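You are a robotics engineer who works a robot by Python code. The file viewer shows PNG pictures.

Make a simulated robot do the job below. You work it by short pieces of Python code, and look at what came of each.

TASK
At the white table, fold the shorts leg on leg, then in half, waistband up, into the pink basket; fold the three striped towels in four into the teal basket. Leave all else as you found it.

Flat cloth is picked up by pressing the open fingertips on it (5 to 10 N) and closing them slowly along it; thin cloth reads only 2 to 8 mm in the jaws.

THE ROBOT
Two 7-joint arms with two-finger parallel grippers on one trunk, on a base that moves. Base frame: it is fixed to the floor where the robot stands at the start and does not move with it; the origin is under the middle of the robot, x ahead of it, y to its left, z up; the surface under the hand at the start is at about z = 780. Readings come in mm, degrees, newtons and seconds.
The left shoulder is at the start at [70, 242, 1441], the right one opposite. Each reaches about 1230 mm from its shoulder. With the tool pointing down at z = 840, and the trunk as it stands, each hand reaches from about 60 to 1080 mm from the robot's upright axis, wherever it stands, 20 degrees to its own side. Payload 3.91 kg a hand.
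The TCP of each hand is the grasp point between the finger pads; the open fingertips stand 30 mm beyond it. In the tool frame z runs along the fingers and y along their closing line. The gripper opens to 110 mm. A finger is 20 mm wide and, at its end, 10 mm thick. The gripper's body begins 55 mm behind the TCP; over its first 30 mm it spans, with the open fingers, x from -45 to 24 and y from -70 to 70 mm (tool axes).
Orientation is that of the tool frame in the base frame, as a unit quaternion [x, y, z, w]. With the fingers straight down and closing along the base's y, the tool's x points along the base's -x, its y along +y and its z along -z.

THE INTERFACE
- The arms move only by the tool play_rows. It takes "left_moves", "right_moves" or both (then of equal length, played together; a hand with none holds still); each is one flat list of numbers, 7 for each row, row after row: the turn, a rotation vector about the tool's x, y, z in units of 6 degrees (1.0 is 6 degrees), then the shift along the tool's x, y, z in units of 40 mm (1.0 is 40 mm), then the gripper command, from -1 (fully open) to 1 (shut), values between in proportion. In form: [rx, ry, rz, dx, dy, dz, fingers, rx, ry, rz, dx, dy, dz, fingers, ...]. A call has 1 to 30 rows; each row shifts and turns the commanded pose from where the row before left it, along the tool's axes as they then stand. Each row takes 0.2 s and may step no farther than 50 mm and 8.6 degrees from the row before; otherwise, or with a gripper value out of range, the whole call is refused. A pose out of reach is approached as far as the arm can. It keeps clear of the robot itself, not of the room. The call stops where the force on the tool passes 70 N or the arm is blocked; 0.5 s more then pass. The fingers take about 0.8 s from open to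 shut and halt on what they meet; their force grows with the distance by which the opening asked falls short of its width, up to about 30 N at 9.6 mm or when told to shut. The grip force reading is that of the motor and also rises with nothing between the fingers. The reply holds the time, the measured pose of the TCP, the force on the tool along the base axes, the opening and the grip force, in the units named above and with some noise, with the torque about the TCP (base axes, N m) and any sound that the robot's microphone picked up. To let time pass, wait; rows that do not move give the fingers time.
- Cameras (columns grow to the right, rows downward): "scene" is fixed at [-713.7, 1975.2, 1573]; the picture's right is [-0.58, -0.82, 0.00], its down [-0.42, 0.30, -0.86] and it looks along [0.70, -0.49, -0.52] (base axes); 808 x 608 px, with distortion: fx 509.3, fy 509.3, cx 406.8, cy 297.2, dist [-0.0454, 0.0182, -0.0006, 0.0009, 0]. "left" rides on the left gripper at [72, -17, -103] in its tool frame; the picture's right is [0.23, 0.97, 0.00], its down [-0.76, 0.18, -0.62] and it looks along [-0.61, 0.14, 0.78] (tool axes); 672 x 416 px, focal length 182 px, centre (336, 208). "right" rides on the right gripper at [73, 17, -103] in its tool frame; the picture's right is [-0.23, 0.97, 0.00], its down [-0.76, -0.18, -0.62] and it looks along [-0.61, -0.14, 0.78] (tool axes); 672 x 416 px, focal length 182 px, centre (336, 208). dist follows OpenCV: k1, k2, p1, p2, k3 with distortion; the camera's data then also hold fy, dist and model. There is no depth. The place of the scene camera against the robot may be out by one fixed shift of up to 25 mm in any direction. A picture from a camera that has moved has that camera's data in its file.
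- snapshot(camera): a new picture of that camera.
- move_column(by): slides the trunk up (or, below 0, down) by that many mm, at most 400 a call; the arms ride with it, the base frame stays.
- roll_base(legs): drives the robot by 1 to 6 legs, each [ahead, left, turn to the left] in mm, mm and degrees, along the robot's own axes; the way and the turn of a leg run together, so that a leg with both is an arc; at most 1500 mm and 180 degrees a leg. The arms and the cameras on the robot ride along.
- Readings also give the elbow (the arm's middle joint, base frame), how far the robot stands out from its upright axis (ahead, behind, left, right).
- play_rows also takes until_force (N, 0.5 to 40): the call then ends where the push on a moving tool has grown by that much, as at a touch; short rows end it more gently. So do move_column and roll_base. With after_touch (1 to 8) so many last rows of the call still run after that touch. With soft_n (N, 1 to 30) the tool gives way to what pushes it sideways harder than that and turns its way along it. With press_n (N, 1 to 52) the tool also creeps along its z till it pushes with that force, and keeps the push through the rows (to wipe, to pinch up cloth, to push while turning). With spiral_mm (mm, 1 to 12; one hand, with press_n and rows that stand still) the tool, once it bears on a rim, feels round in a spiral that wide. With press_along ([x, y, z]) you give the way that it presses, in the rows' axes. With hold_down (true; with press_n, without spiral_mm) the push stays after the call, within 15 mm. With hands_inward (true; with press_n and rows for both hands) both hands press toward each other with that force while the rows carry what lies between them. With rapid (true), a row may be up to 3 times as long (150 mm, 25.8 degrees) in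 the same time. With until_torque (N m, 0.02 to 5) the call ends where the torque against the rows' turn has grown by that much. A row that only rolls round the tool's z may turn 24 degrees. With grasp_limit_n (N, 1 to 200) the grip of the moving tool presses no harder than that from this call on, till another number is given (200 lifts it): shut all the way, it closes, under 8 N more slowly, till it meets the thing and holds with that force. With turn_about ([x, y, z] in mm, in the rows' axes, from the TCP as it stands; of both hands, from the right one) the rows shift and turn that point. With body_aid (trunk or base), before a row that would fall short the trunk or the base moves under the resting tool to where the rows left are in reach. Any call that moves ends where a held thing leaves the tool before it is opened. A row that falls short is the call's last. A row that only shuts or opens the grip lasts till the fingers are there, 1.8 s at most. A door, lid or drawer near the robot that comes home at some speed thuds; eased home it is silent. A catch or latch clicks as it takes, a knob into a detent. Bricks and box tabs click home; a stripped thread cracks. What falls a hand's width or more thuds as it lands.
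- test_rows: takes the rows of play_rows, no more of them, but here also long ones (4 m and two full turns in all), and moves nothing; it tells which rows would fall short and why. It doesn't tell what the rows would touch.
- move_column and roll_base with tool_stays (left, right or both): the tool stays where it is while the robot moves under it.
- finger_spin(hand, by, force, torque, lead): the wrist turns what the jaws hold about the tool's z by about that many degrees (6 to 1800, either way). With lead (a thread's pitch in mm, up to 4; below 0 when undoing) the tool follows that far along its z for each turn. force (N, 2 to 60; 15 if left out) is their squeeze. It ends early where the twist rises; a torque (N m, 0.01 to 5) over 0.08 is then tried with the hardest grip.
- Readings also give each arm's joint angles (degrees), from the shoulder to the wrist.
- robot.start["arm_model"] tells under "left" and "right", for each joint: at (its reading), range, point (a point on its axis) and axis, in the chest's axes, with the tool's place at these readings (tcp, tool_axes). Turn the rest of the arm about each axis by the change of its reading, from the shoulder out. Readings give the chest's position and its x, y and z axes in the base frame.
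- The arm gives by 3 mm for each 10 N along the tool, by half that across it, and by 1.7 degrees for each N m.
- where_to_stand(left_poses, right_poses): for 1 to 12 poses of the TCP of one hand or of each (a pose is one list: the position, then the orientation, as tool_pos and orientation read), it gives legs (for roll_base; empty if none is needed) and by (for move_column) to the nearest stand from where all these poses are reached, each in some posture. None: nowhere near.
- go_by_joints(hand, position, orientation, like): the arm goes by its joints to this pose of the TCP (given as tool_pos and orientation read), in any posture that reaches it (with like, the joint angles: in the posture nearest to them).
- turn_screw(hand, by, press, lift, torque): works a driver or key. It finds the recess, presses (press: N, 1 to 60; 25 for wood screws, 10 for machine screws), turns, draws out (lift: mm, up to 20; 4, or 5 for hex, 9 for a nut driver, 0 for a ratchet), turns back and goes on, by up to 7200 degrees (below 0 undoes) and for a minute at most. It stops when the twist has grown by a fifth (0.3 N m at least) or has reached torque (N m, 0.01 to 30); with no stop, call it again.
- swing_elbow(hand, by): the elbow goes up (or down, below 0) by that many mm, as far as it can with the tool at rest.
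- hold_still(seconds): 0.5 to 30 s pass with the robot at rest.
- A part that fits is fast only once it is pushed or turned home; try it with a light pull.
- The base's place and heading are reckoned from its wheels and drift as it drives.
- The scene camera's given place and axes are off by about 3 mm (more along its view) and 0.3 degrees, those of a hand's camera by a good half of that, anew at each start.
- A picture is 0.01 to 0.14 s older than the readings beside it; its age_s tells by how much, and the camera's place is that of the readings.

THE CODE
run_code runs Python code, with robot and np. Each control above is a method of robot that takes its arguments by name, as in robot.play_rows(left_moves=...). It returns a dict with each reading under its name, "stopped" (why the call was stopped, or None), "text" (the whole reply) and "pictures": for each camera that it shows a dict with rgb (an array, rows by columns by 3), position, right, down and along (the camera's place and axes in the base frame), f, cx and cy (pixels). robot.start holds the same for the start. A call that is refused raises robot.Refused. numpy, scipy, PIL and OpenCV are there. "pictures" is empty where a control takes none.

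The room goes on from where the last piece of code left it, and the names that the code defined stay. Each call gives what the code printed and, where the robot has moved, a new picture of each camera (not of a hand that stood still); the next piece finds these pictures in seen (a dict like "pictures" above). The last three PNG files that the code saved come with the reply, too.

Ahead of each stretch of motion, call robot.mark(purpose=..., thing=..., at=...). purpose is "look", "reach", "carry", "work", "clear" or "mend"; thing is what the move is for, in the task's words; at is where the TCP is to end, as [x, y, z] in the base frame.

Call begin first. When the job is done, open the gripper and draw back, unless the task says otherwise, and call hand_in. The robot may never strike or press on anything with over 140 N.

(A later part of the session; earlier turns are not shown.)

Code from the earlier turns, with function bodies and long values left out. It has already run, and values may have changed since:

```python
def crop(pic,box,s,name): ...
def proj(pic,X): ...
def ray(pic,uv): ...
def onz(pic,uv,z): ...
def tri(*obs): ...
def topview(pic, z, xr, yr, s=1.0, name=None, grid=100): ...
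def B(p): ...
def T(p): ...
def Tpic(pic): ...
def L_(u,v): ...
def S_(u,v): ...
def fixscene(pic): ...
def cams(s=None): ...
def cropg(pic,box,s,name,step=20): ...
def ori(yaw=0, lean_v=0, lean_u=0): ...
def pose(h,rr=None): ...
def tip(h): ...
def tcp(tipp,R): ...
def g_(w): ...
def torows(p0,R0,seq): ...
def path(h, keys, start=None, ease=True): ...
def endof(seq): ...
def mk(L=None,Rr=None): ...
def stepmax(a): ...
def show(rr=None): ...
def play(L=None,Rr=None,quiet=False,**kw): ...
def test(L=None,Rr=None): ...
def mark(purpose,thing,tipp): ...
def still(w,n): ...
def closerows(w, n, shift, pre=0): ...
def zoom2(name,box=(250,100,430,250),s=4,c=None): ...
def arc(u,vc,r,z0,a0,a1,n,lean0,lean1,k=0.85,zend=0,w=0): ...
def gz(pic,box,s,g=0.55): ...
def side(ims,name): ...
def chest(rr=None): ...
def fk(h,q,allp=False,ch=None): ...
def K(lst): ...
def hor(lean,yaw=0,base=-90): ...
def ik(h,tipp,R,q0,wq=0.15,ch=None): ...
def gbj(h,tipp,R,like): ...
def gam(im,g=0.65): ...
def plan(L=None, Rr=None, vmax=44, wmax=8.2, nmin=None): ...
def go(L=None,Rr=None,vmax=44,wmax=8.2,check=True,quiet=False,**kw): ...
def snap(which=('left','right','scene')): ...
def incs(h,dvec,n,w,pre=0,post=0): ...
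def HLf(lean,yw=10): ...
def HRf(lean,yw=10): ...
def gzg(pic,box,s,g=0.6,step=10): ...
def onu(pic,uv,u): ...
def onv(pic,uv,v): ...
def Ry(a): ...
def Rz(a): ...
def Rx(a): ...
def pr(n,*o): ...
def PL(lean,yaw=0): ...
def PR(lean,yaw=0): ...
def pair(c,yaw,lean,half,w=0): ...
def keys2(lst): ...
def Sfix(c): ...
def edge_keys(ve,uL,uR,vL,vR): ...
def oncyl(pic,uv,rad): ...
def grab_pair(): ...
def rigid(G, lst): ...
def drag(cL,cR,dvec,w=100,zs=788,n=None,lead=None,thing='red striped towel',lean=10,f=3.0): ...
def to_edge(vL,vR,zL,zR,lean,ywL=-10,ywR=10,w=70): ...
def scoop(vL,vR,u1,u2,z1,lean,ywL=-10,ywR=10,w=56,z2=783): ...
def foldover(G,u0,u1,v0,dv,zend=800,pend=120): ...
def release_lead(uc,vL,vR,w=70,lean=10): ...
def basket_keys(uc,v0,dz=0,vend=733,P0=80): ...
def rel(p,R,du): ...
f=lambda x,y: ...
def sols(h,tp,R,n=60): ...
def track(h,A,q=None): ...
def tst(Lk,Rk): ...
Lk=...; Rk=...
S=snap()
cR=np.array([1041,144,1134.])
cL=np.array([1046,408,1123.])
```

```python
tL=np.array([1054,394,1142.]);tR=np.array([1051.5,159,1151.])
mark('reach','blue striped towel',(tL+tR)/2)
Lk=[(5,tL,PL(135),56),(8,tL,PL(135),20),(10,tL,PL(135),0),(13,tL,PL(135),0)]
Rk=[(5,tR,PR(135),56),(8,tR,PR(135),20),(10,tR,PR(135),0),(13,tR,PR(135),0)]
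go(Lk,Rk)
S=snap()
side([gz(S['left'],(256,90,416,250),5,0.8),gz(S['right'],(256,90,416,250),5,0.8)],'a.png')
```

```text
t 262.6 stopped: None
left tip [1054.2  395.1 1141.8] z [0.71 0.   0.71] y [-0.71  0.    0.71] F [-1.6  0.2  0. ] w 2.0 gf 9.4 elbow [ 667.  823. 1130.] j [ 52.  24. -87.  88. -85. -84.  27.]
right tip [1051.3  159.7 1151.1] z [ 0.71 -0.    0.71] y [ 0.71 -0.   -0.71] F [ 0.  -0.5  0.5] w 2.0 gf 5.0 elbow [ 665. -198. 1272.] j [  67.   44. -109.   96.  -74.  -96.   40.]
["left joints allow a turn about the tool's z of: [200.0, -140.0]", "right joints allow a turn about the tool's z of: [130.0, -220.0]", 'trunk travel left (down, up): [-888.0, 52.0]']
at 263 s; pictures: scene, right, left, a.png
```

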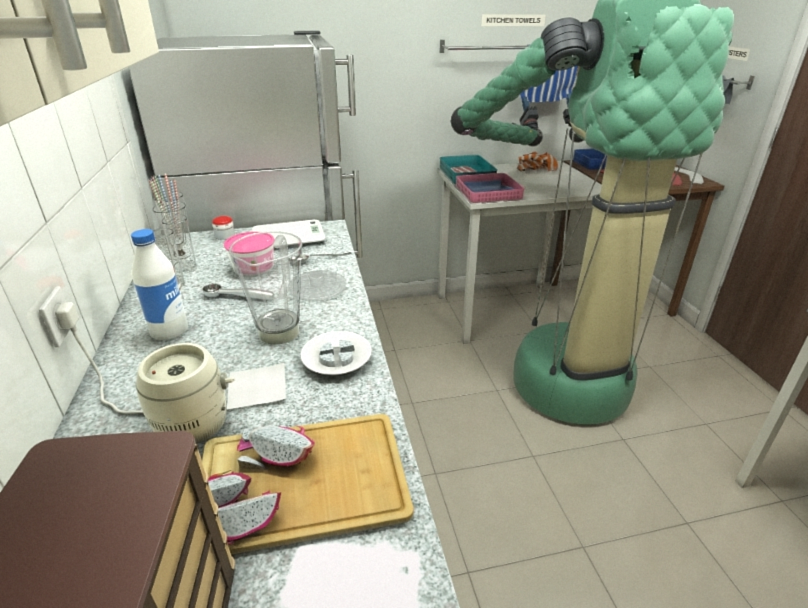

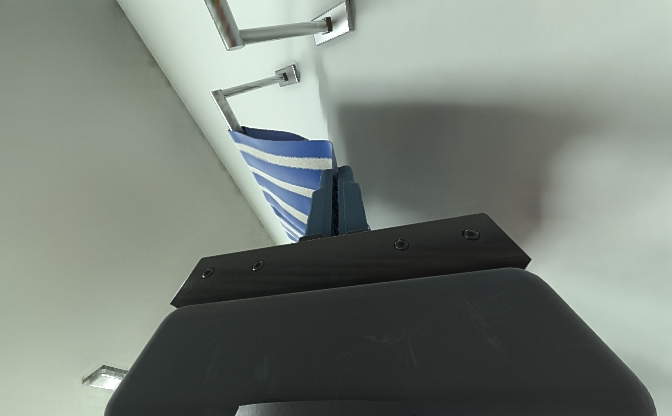

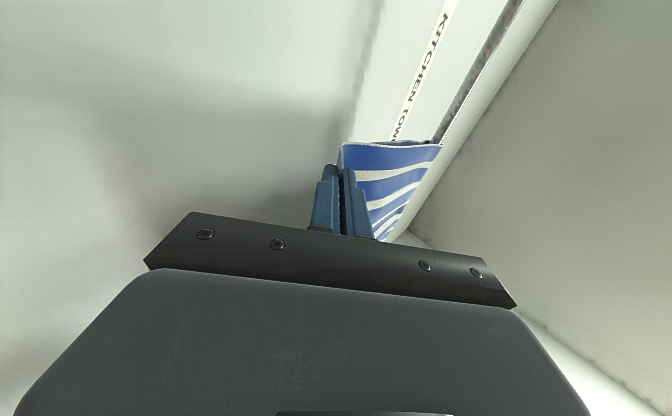

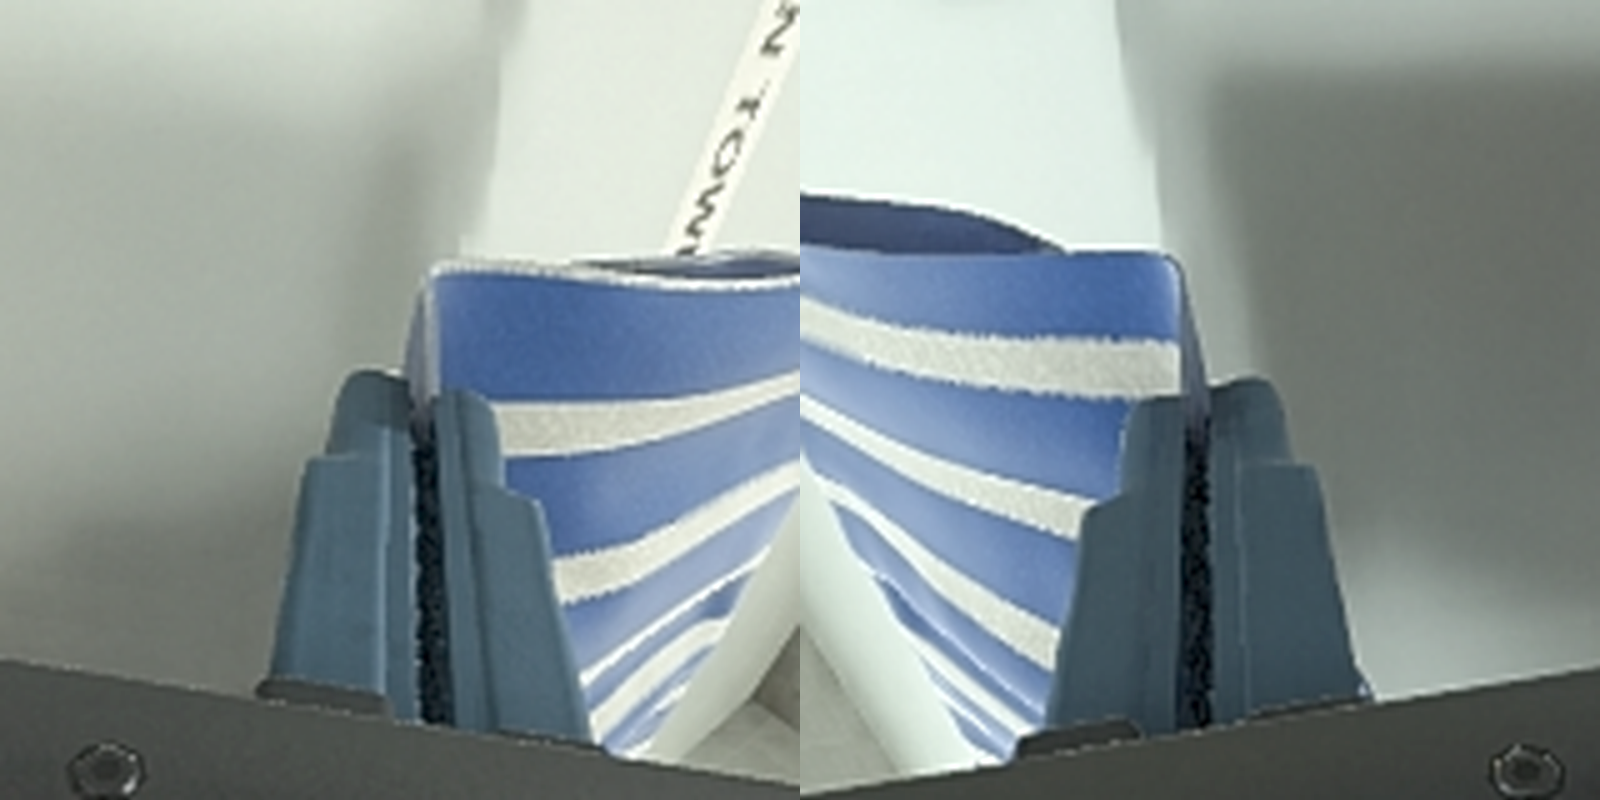

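```python
mark('carry','blue striped towel',(745,290,1305))
Lk,Rk=keys2([(6,(995,277,1172),0,103,121,0),(13,(880,279,1240),0,55,126,0),(21,(745,290,1305),-4,8,128.5,0)])
go(Lk,Rk)
S=snap()
side([gz(S['left'],(136,0,536,300),2,0.8),gz(S['right'],(136,0,536,300),2,0.8)],'a.png')
side([gz(S['scene'],(440,20,640,220),5,0.8)],'b.png')
```

```text
t 267.3 stopped: None
left tip [ 753.7  417.7 1305.6] z [ 0.14 -0.01 -0.99] y [ 0.99 -0.07  0.14] F [-0.4 -0.2  0.1] w 2.0 gf 9.9 elbow [ 736.  886. 1342.] j [  76.   31.  -64.  132.   84. -112.    0.]
right tip [ 735.2  161.5 1304.8] z [ 0.14 -0.01 -0.99] y [-0.99  0.07 -0.14] F [-0.6  0.1  0.8] w 2.0 gf 5.5 elbow [ 559. -317. 1512.] j [105.  63. -93. 141.  93. -90.  -7.]
["left joints allow a turn about the tool's z of: [170.0, -170.0]", "right joints allow a turn about the tool's z of: [180.0, -160.0]", 'trunk travel left (down, up): [-888.0, 52.0]']
at 268 s; pictures: scene, right, left, a.png, b.png
```

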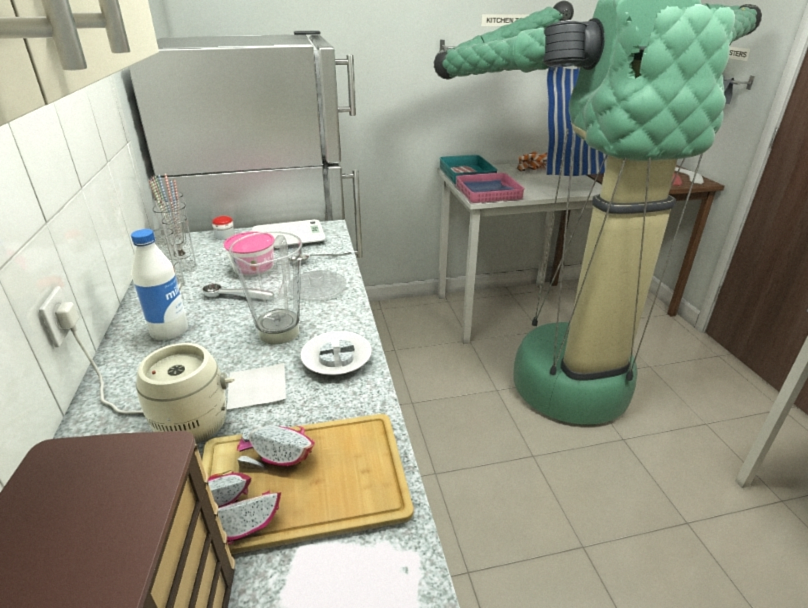

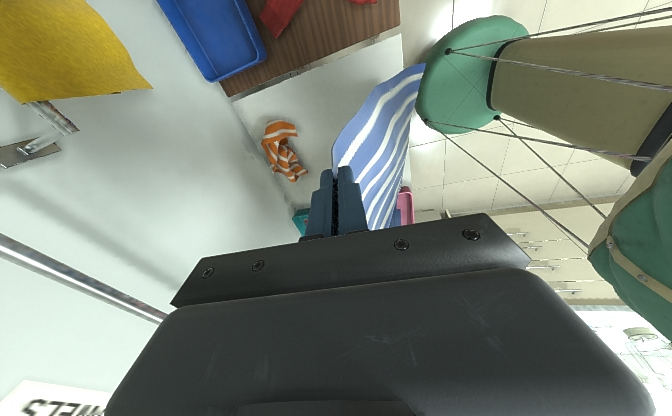

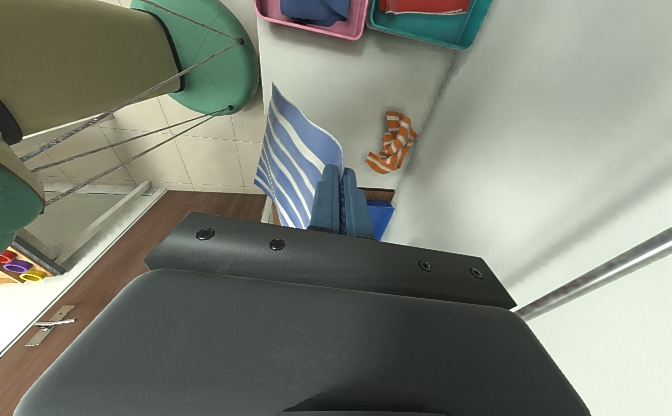

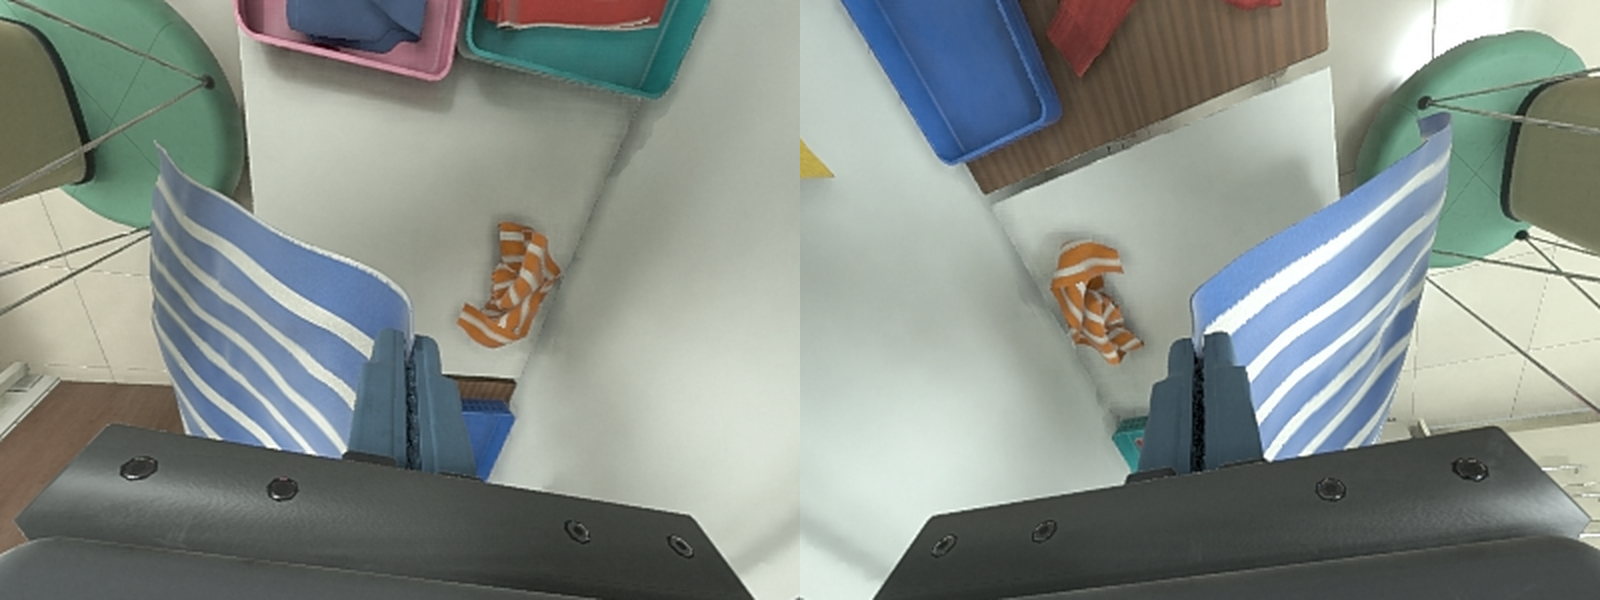

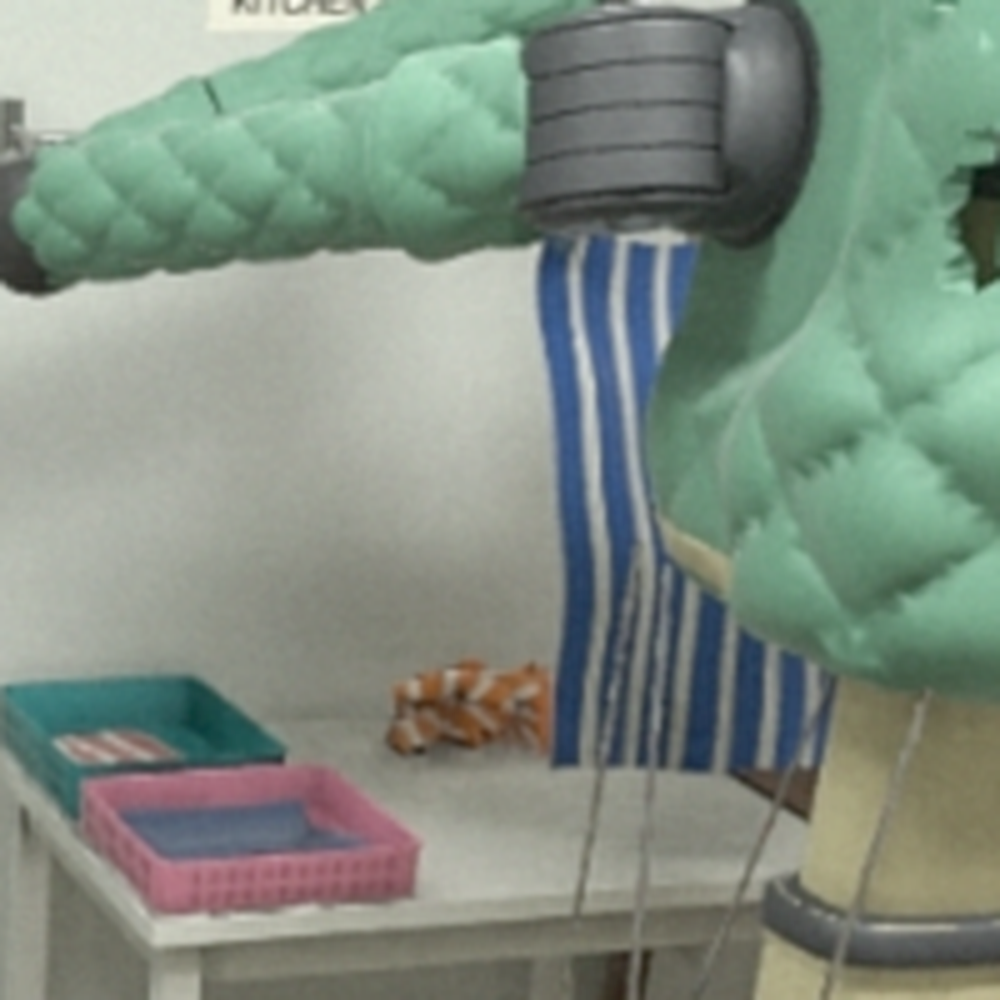

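```python
mark('carry','blue striped towel',(738,505,1240))
Lk,Rk=keys2([(9,(795,400,1278),-46,4,128.5,0),(19,(738,505,1240),-90,0,128.5,0)])
go(Lk,Rk)
S=snap()
side([gz(S['left'],(136,0,536,300),2,0.8),gz(S['right'],(136,0,536,300),2,0.8)],'a.png')
side([gz(S['scene'],(440,20,640,220),5,0.8)],'b.png')
```

```text
t 272.6 stopped: None
left tip [ 866.6  504.4 1238.5] z [ 0.   -0.01 -1.  ] y [ 0.   -1.    0.01] F [-0.5 -0.1 -0.1] w 2.0 gf 10.1 elbow [ 687.  968. 1384.] j [  81.   42.  -77.  119.   87.  -99. -105.]
right tip [ 608.6  504.9 1238.2] z [-0. -0. -1.] y [-0.  1. -0.] F [-0.   0.1  0.2] w 2.0 gf 5.2 elbow [ 805.   56. 1540.] j [101.  14. -96. 134.  95. -81. 120.]
["left joints allow a turn about the tool's z of: [60.0, -280.0]", "right joints allow a turn about the tool's z of: [50.0, -290.0]", 'trunk travel left (down, up): [-888.0, 52.0]']
at 273 s; pictures: scene, right, left, a.png, b.png
```

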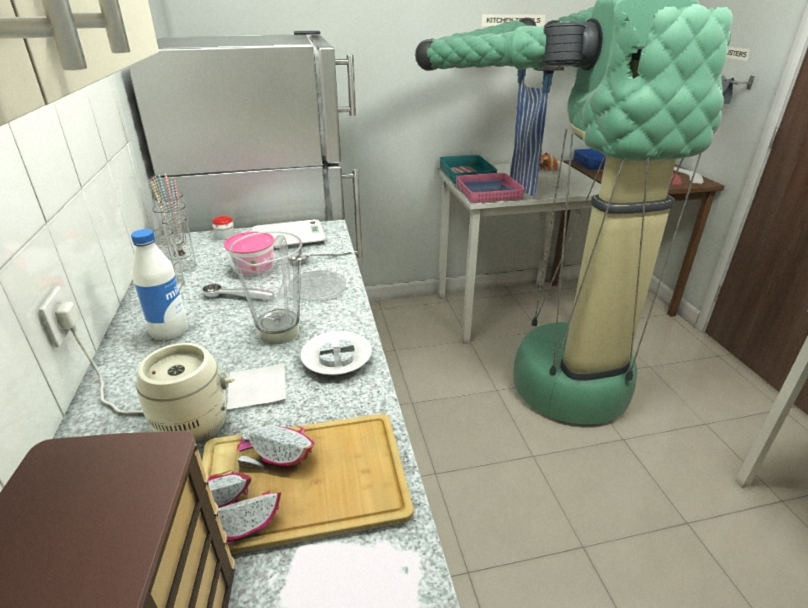

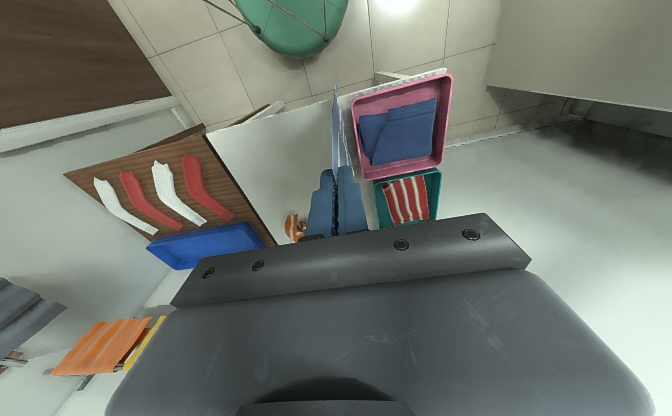

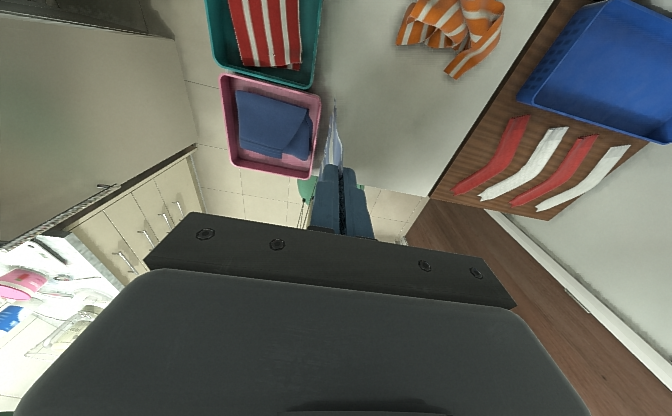

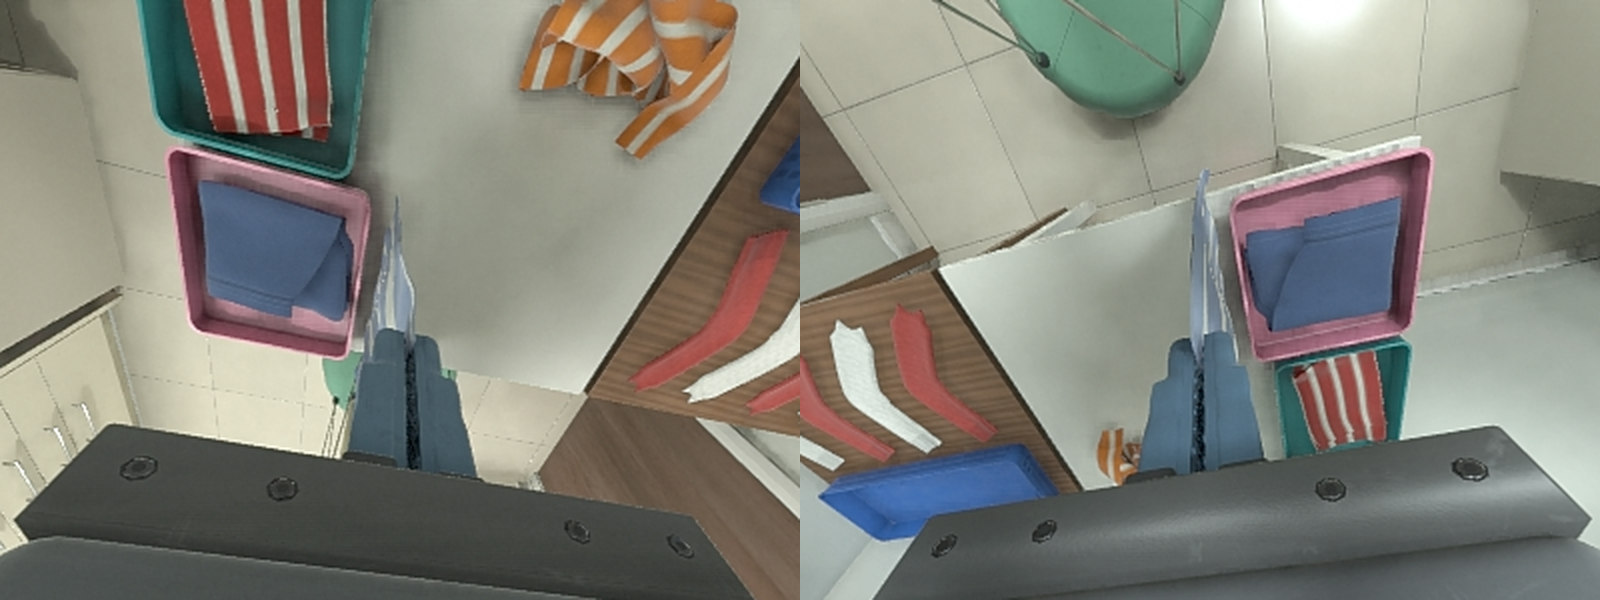

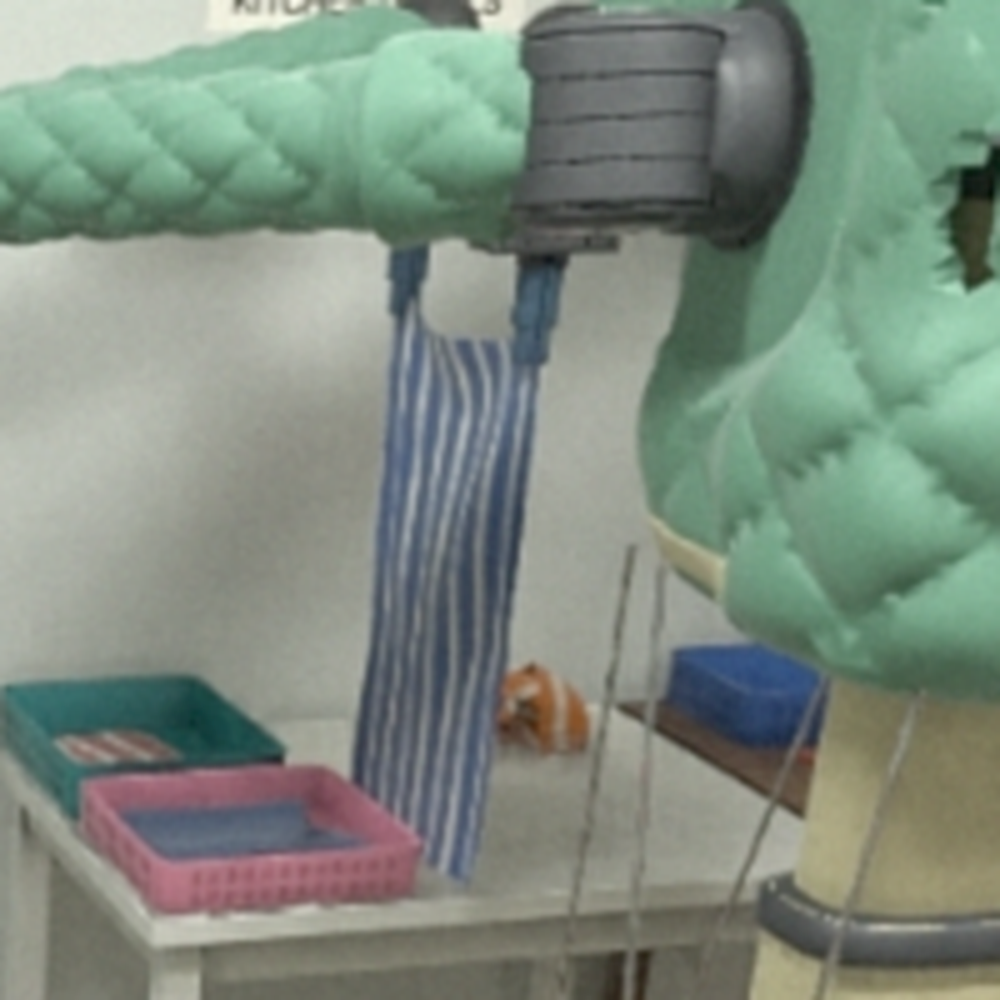

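```python
S1=snap();S2=snap()
side([gzg(S1['right'],(315,70,365,130),8,0.8),gzg(S2['right'],(315,70,365,130),8,0.8),gzg(S1['left'],(310,85,360,145),8,0.8),gzg(S2['left'],(310,85,360,145),8,0.8)],'a.png')
side([gzg(S2['scene'],(500,150,560,210),12,0.8),gzg(S2['scene'],(505,65,565,125),12,0.8)],'b.png')
```

```text
at 274 s; pictures: a.png, b.png
```

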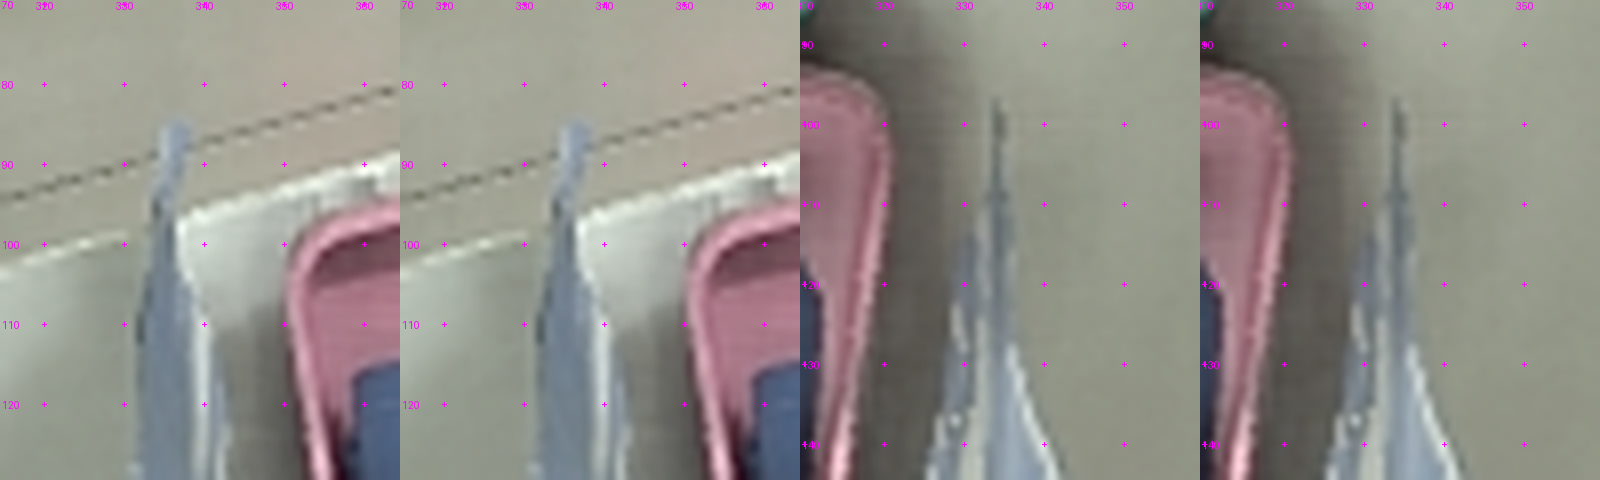

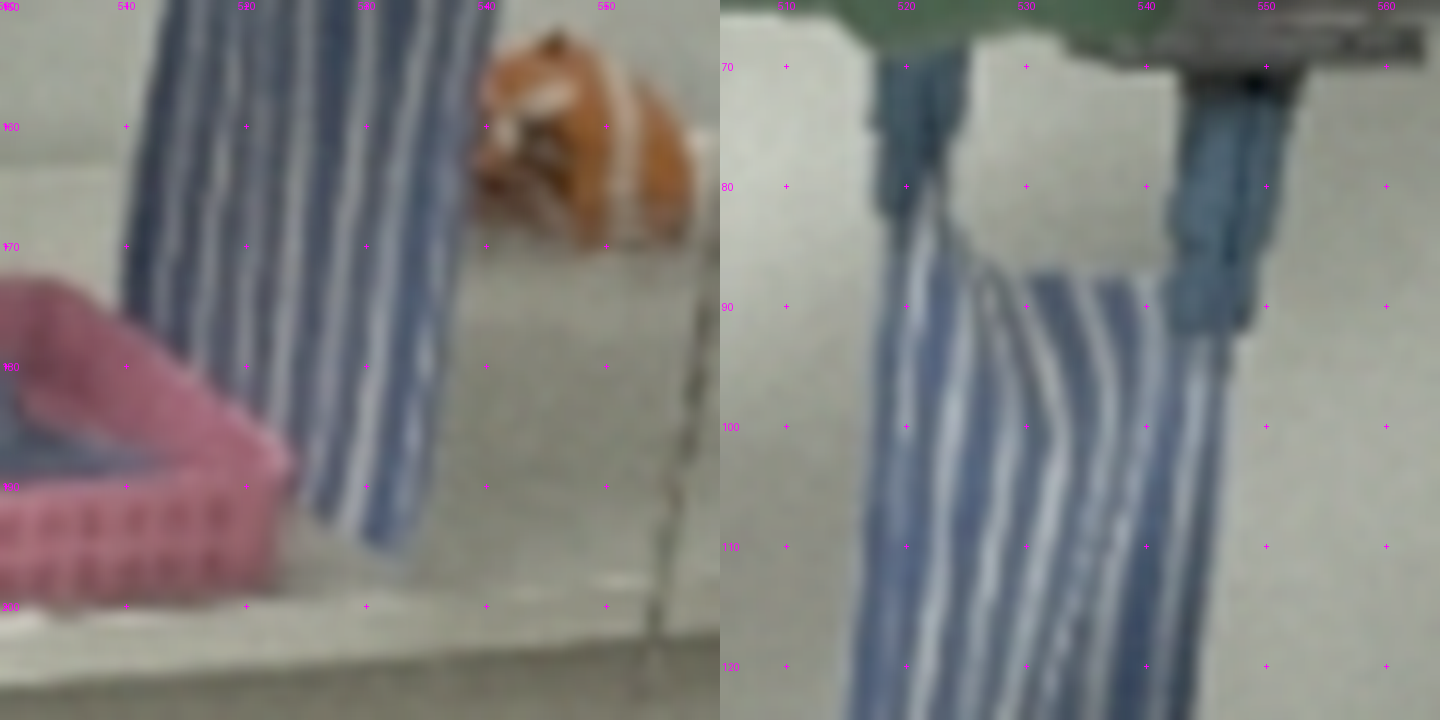

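```python
pr('near tail corner',(S2['right'],(337,84.8)),(S2['scene'],(533.3,197.3)))
for z in (790,800,810): print(onz(S2['left'],(334,97),z).round(1),onz(S2['right'],(337,84.8),z).round(1))
print(onv(S2['scene'],(533.3,197.3),503))
```

```text
near tail corner [583.7 519.4 801.6] 2.6
[867.4 507.3 790. ] [581.3 513.1 790. ]
[868.6 507.5 800. ] [580.5 513.3 800. ]
[869.8 507.8 810. ] [579.8 513.5 810. ]
[630.0287868  503.         784.59054453]
at 274 s; pictures: none, as the robot has not moved
```

```python
mark('work','blue striped towel',(738,205,985))
uc=738
Lk,Rk=keys2([(3,(uc,488,1228),-90,4,130,0),(9,(uc,420,1208),-90,12,130.5,0),(12,(uc,378,1179),-90,18,130.5,0),(15,(uc,318,1115),-90,22,130.5,0),(19,(uc,250,1040),-90,22,130.5,0),(23,(uc,205,985),-90,22,130.5,0)])
go(Lk,Rk)
S=snap()
side([gz(S['left'],(100,0,500,300),2,0.8),gz(S['right'],(172,0,572,300),2,0.8)],'a.png')
side([gz(S['scene'],(480,90,620,220),7,0.8)],'b.png')
side([topview(S['left'],782,(560,920),(180,540),2.2,grid=50),topview(S['right'],782,(560,920),(180,540),2.2,grid=50)],'c.png')
```

```text
t 279.7 stopped: None
left tip [867.1 205.4 984.9] z [-0.   -0.37 -0.93] y [ 0.   -0.93  0.37] F [-0.6 -0.1 -0.2] w 2.0 gf 9.6 elbow [ 731.  773. 1198.] j [  62.   19.  -84.  101.   67.  -70. -101.]
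right tip [608.3 204.4 984.6] z [ 0.   -0.37 -0.93] y [-0.    0.93 -0.37] F [0.1 0.2 0.4] w 2.0 gf 5.1 elbow [ 738. -144. 1404.] j [  88.   36. -128.  140.   65.  -88.  110.]
["left joints allow a turn about the tool's z of: [70.0, -310.0]", "right joints allow a turn about the tool's z of: [70.0, -290.0]", 'trunk travel left (down, up): [-888.0, 52.0]']
at 280 s; pictures: scene, right, left, a.png, b.png, c.png
```

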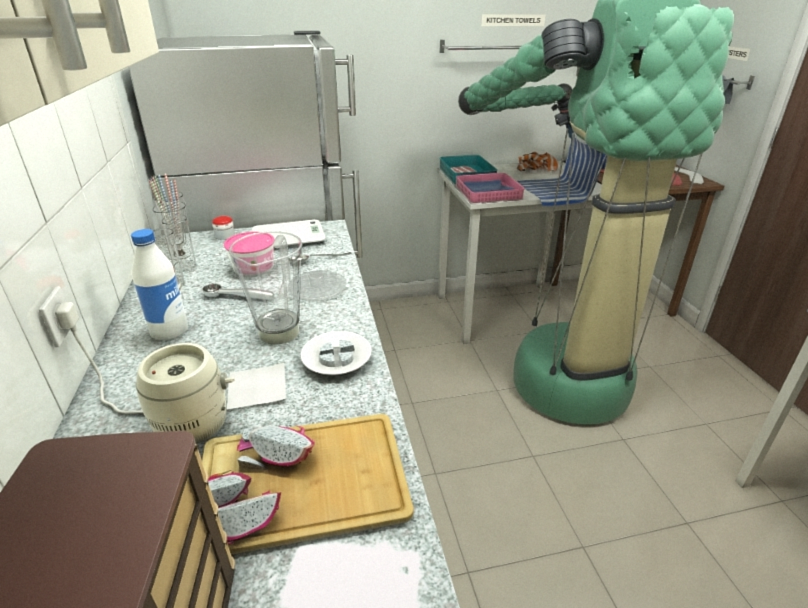

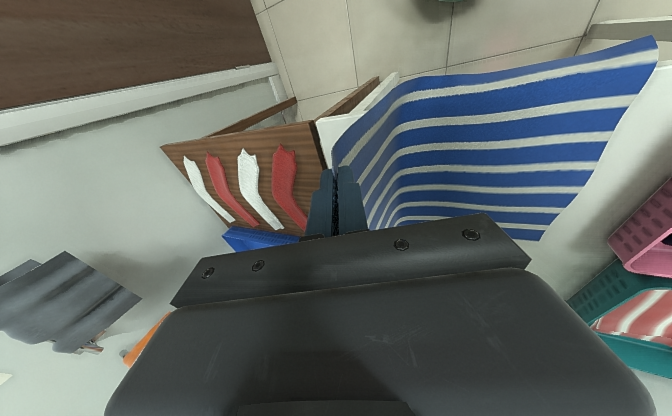

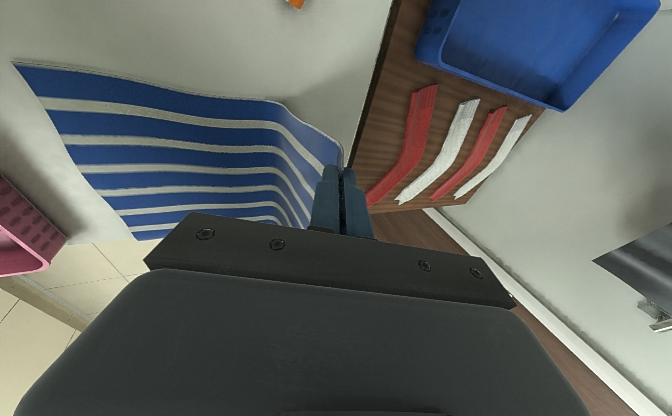

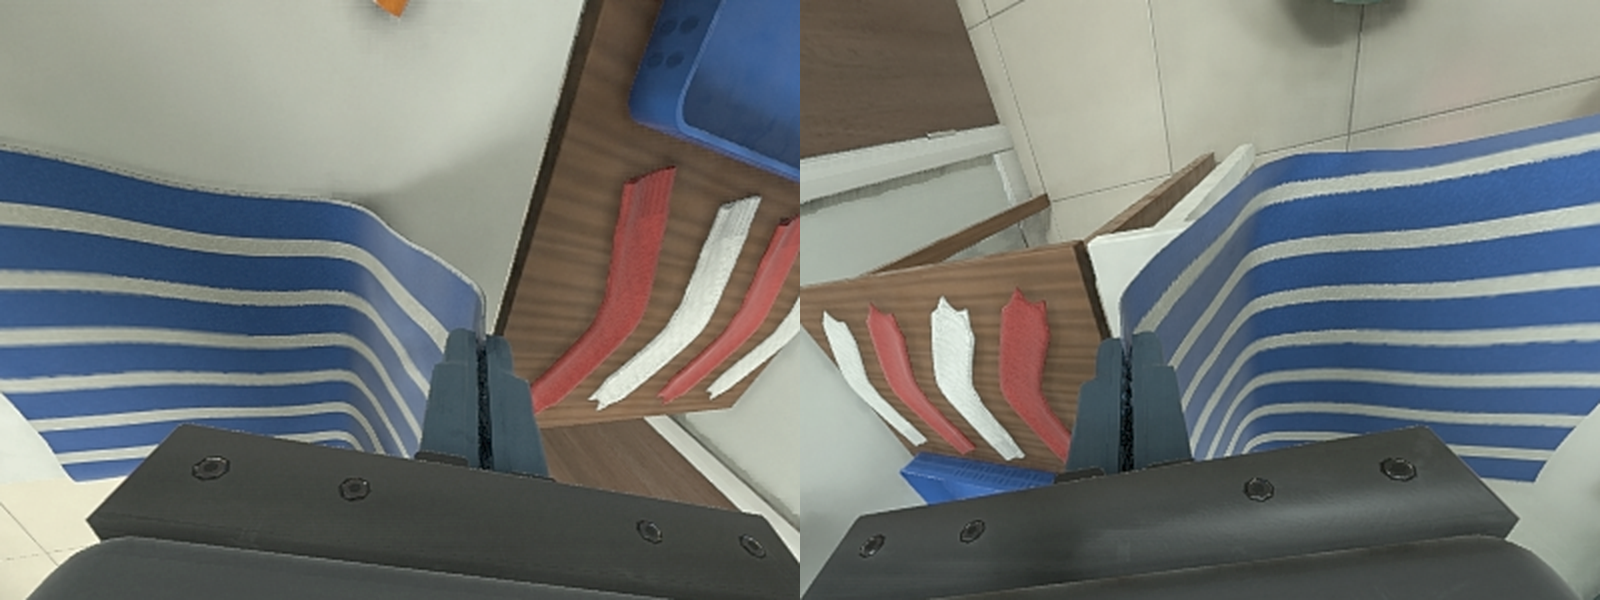

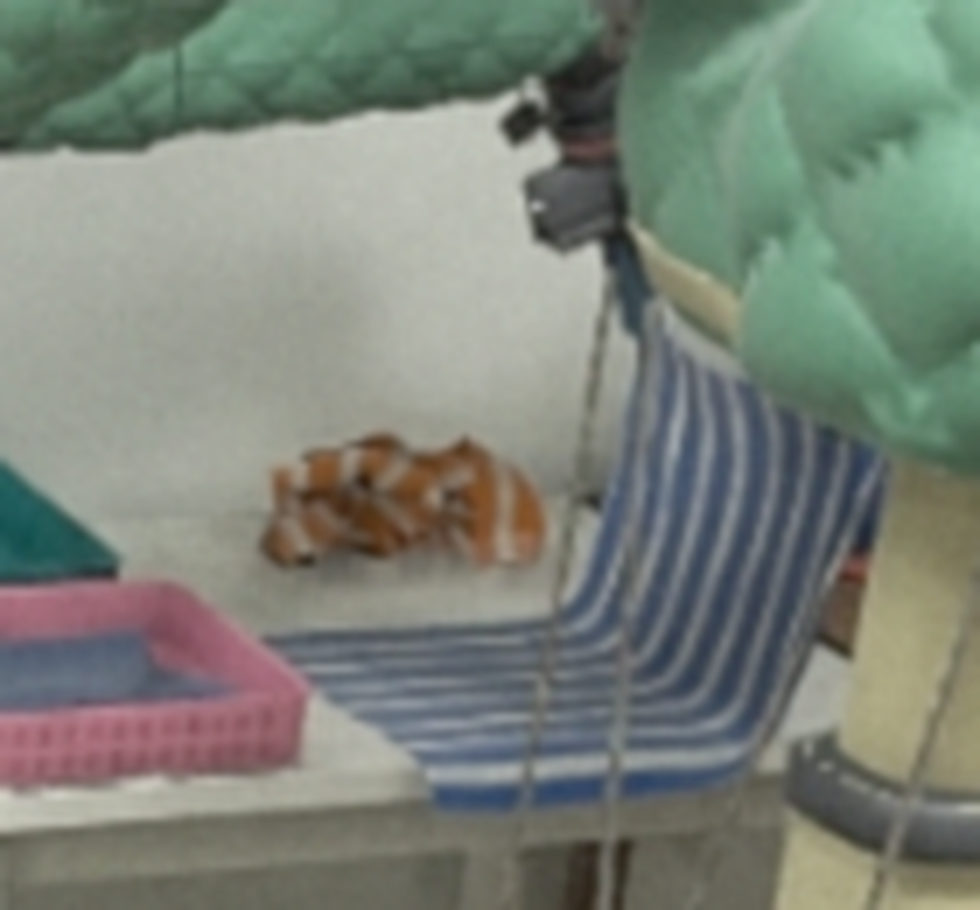

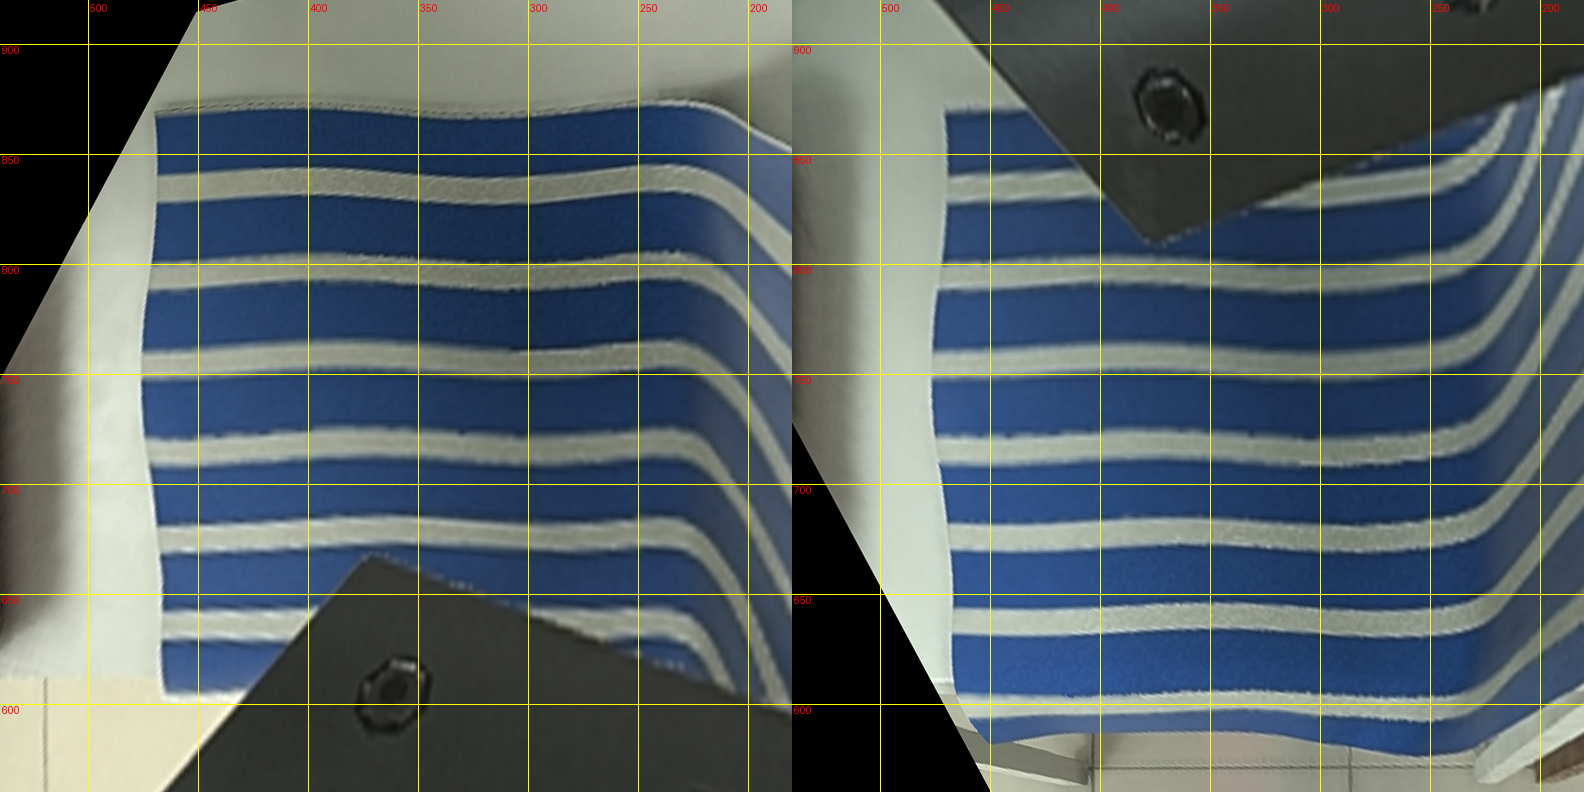

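```python
mark('work','blue striped towel',(724,444,797))
Lk,Rk=keys2([(4,(734,250,985),-90,22,130.5,0),(8,(728,322,946),-90,22,130.5,0),(12,(725,390,878),-90,22,130.5,0),(16,(724,431,821),-90,22,130.5,0),(19,(724,444,797),-90,22,130.5,0)])
go(Lk,Rk)
S=snap()
side([gz(S['left'],(136,0,636,300),3,0.7)],'a.png')
side([gz(S['right'],(36,0,536,300),3,0.7)],'b.png')
side([topview(S['left'],784,(560,920),(180,540),2.2,grid=50),topview(S['right'],784,(560,920),(180,540),2.2,grid=50)],'c.png')
```

```text
t 285.1 stopped: None
left tip [854.9 444.9 796.8] z [-0.   -0.37 -0.93] y [ 0.   -0.93  0.37] F [-0.5  0.1 -0.2] w 2.0 gf 9.1 elbow [ 611.  940. 1160.] j [  51.   38.  -87.  100.   66.  -55. -121.]
right tip [594.4 444.5 796.3] z [-0.   -0.38 -0.93] y [ 0.    0.93 -0.38] F [ 0.3 -0.1  0.6] w 2.0 gf 5.5 elbow [ 775.  118. 1226.] j [  69.    7. -124.  110.   64.  -86.  117.]
["left joints allow a turn about the tool's z of: [50.0, -330.0]", "right joints allow a turn about the tool's z of: [80.0, -290.0]", 'trunk travel left (down, up): [-888.0, 52.0]']
at 285 s; pictures: scene, right, left, a.png, b.png, c.png
```

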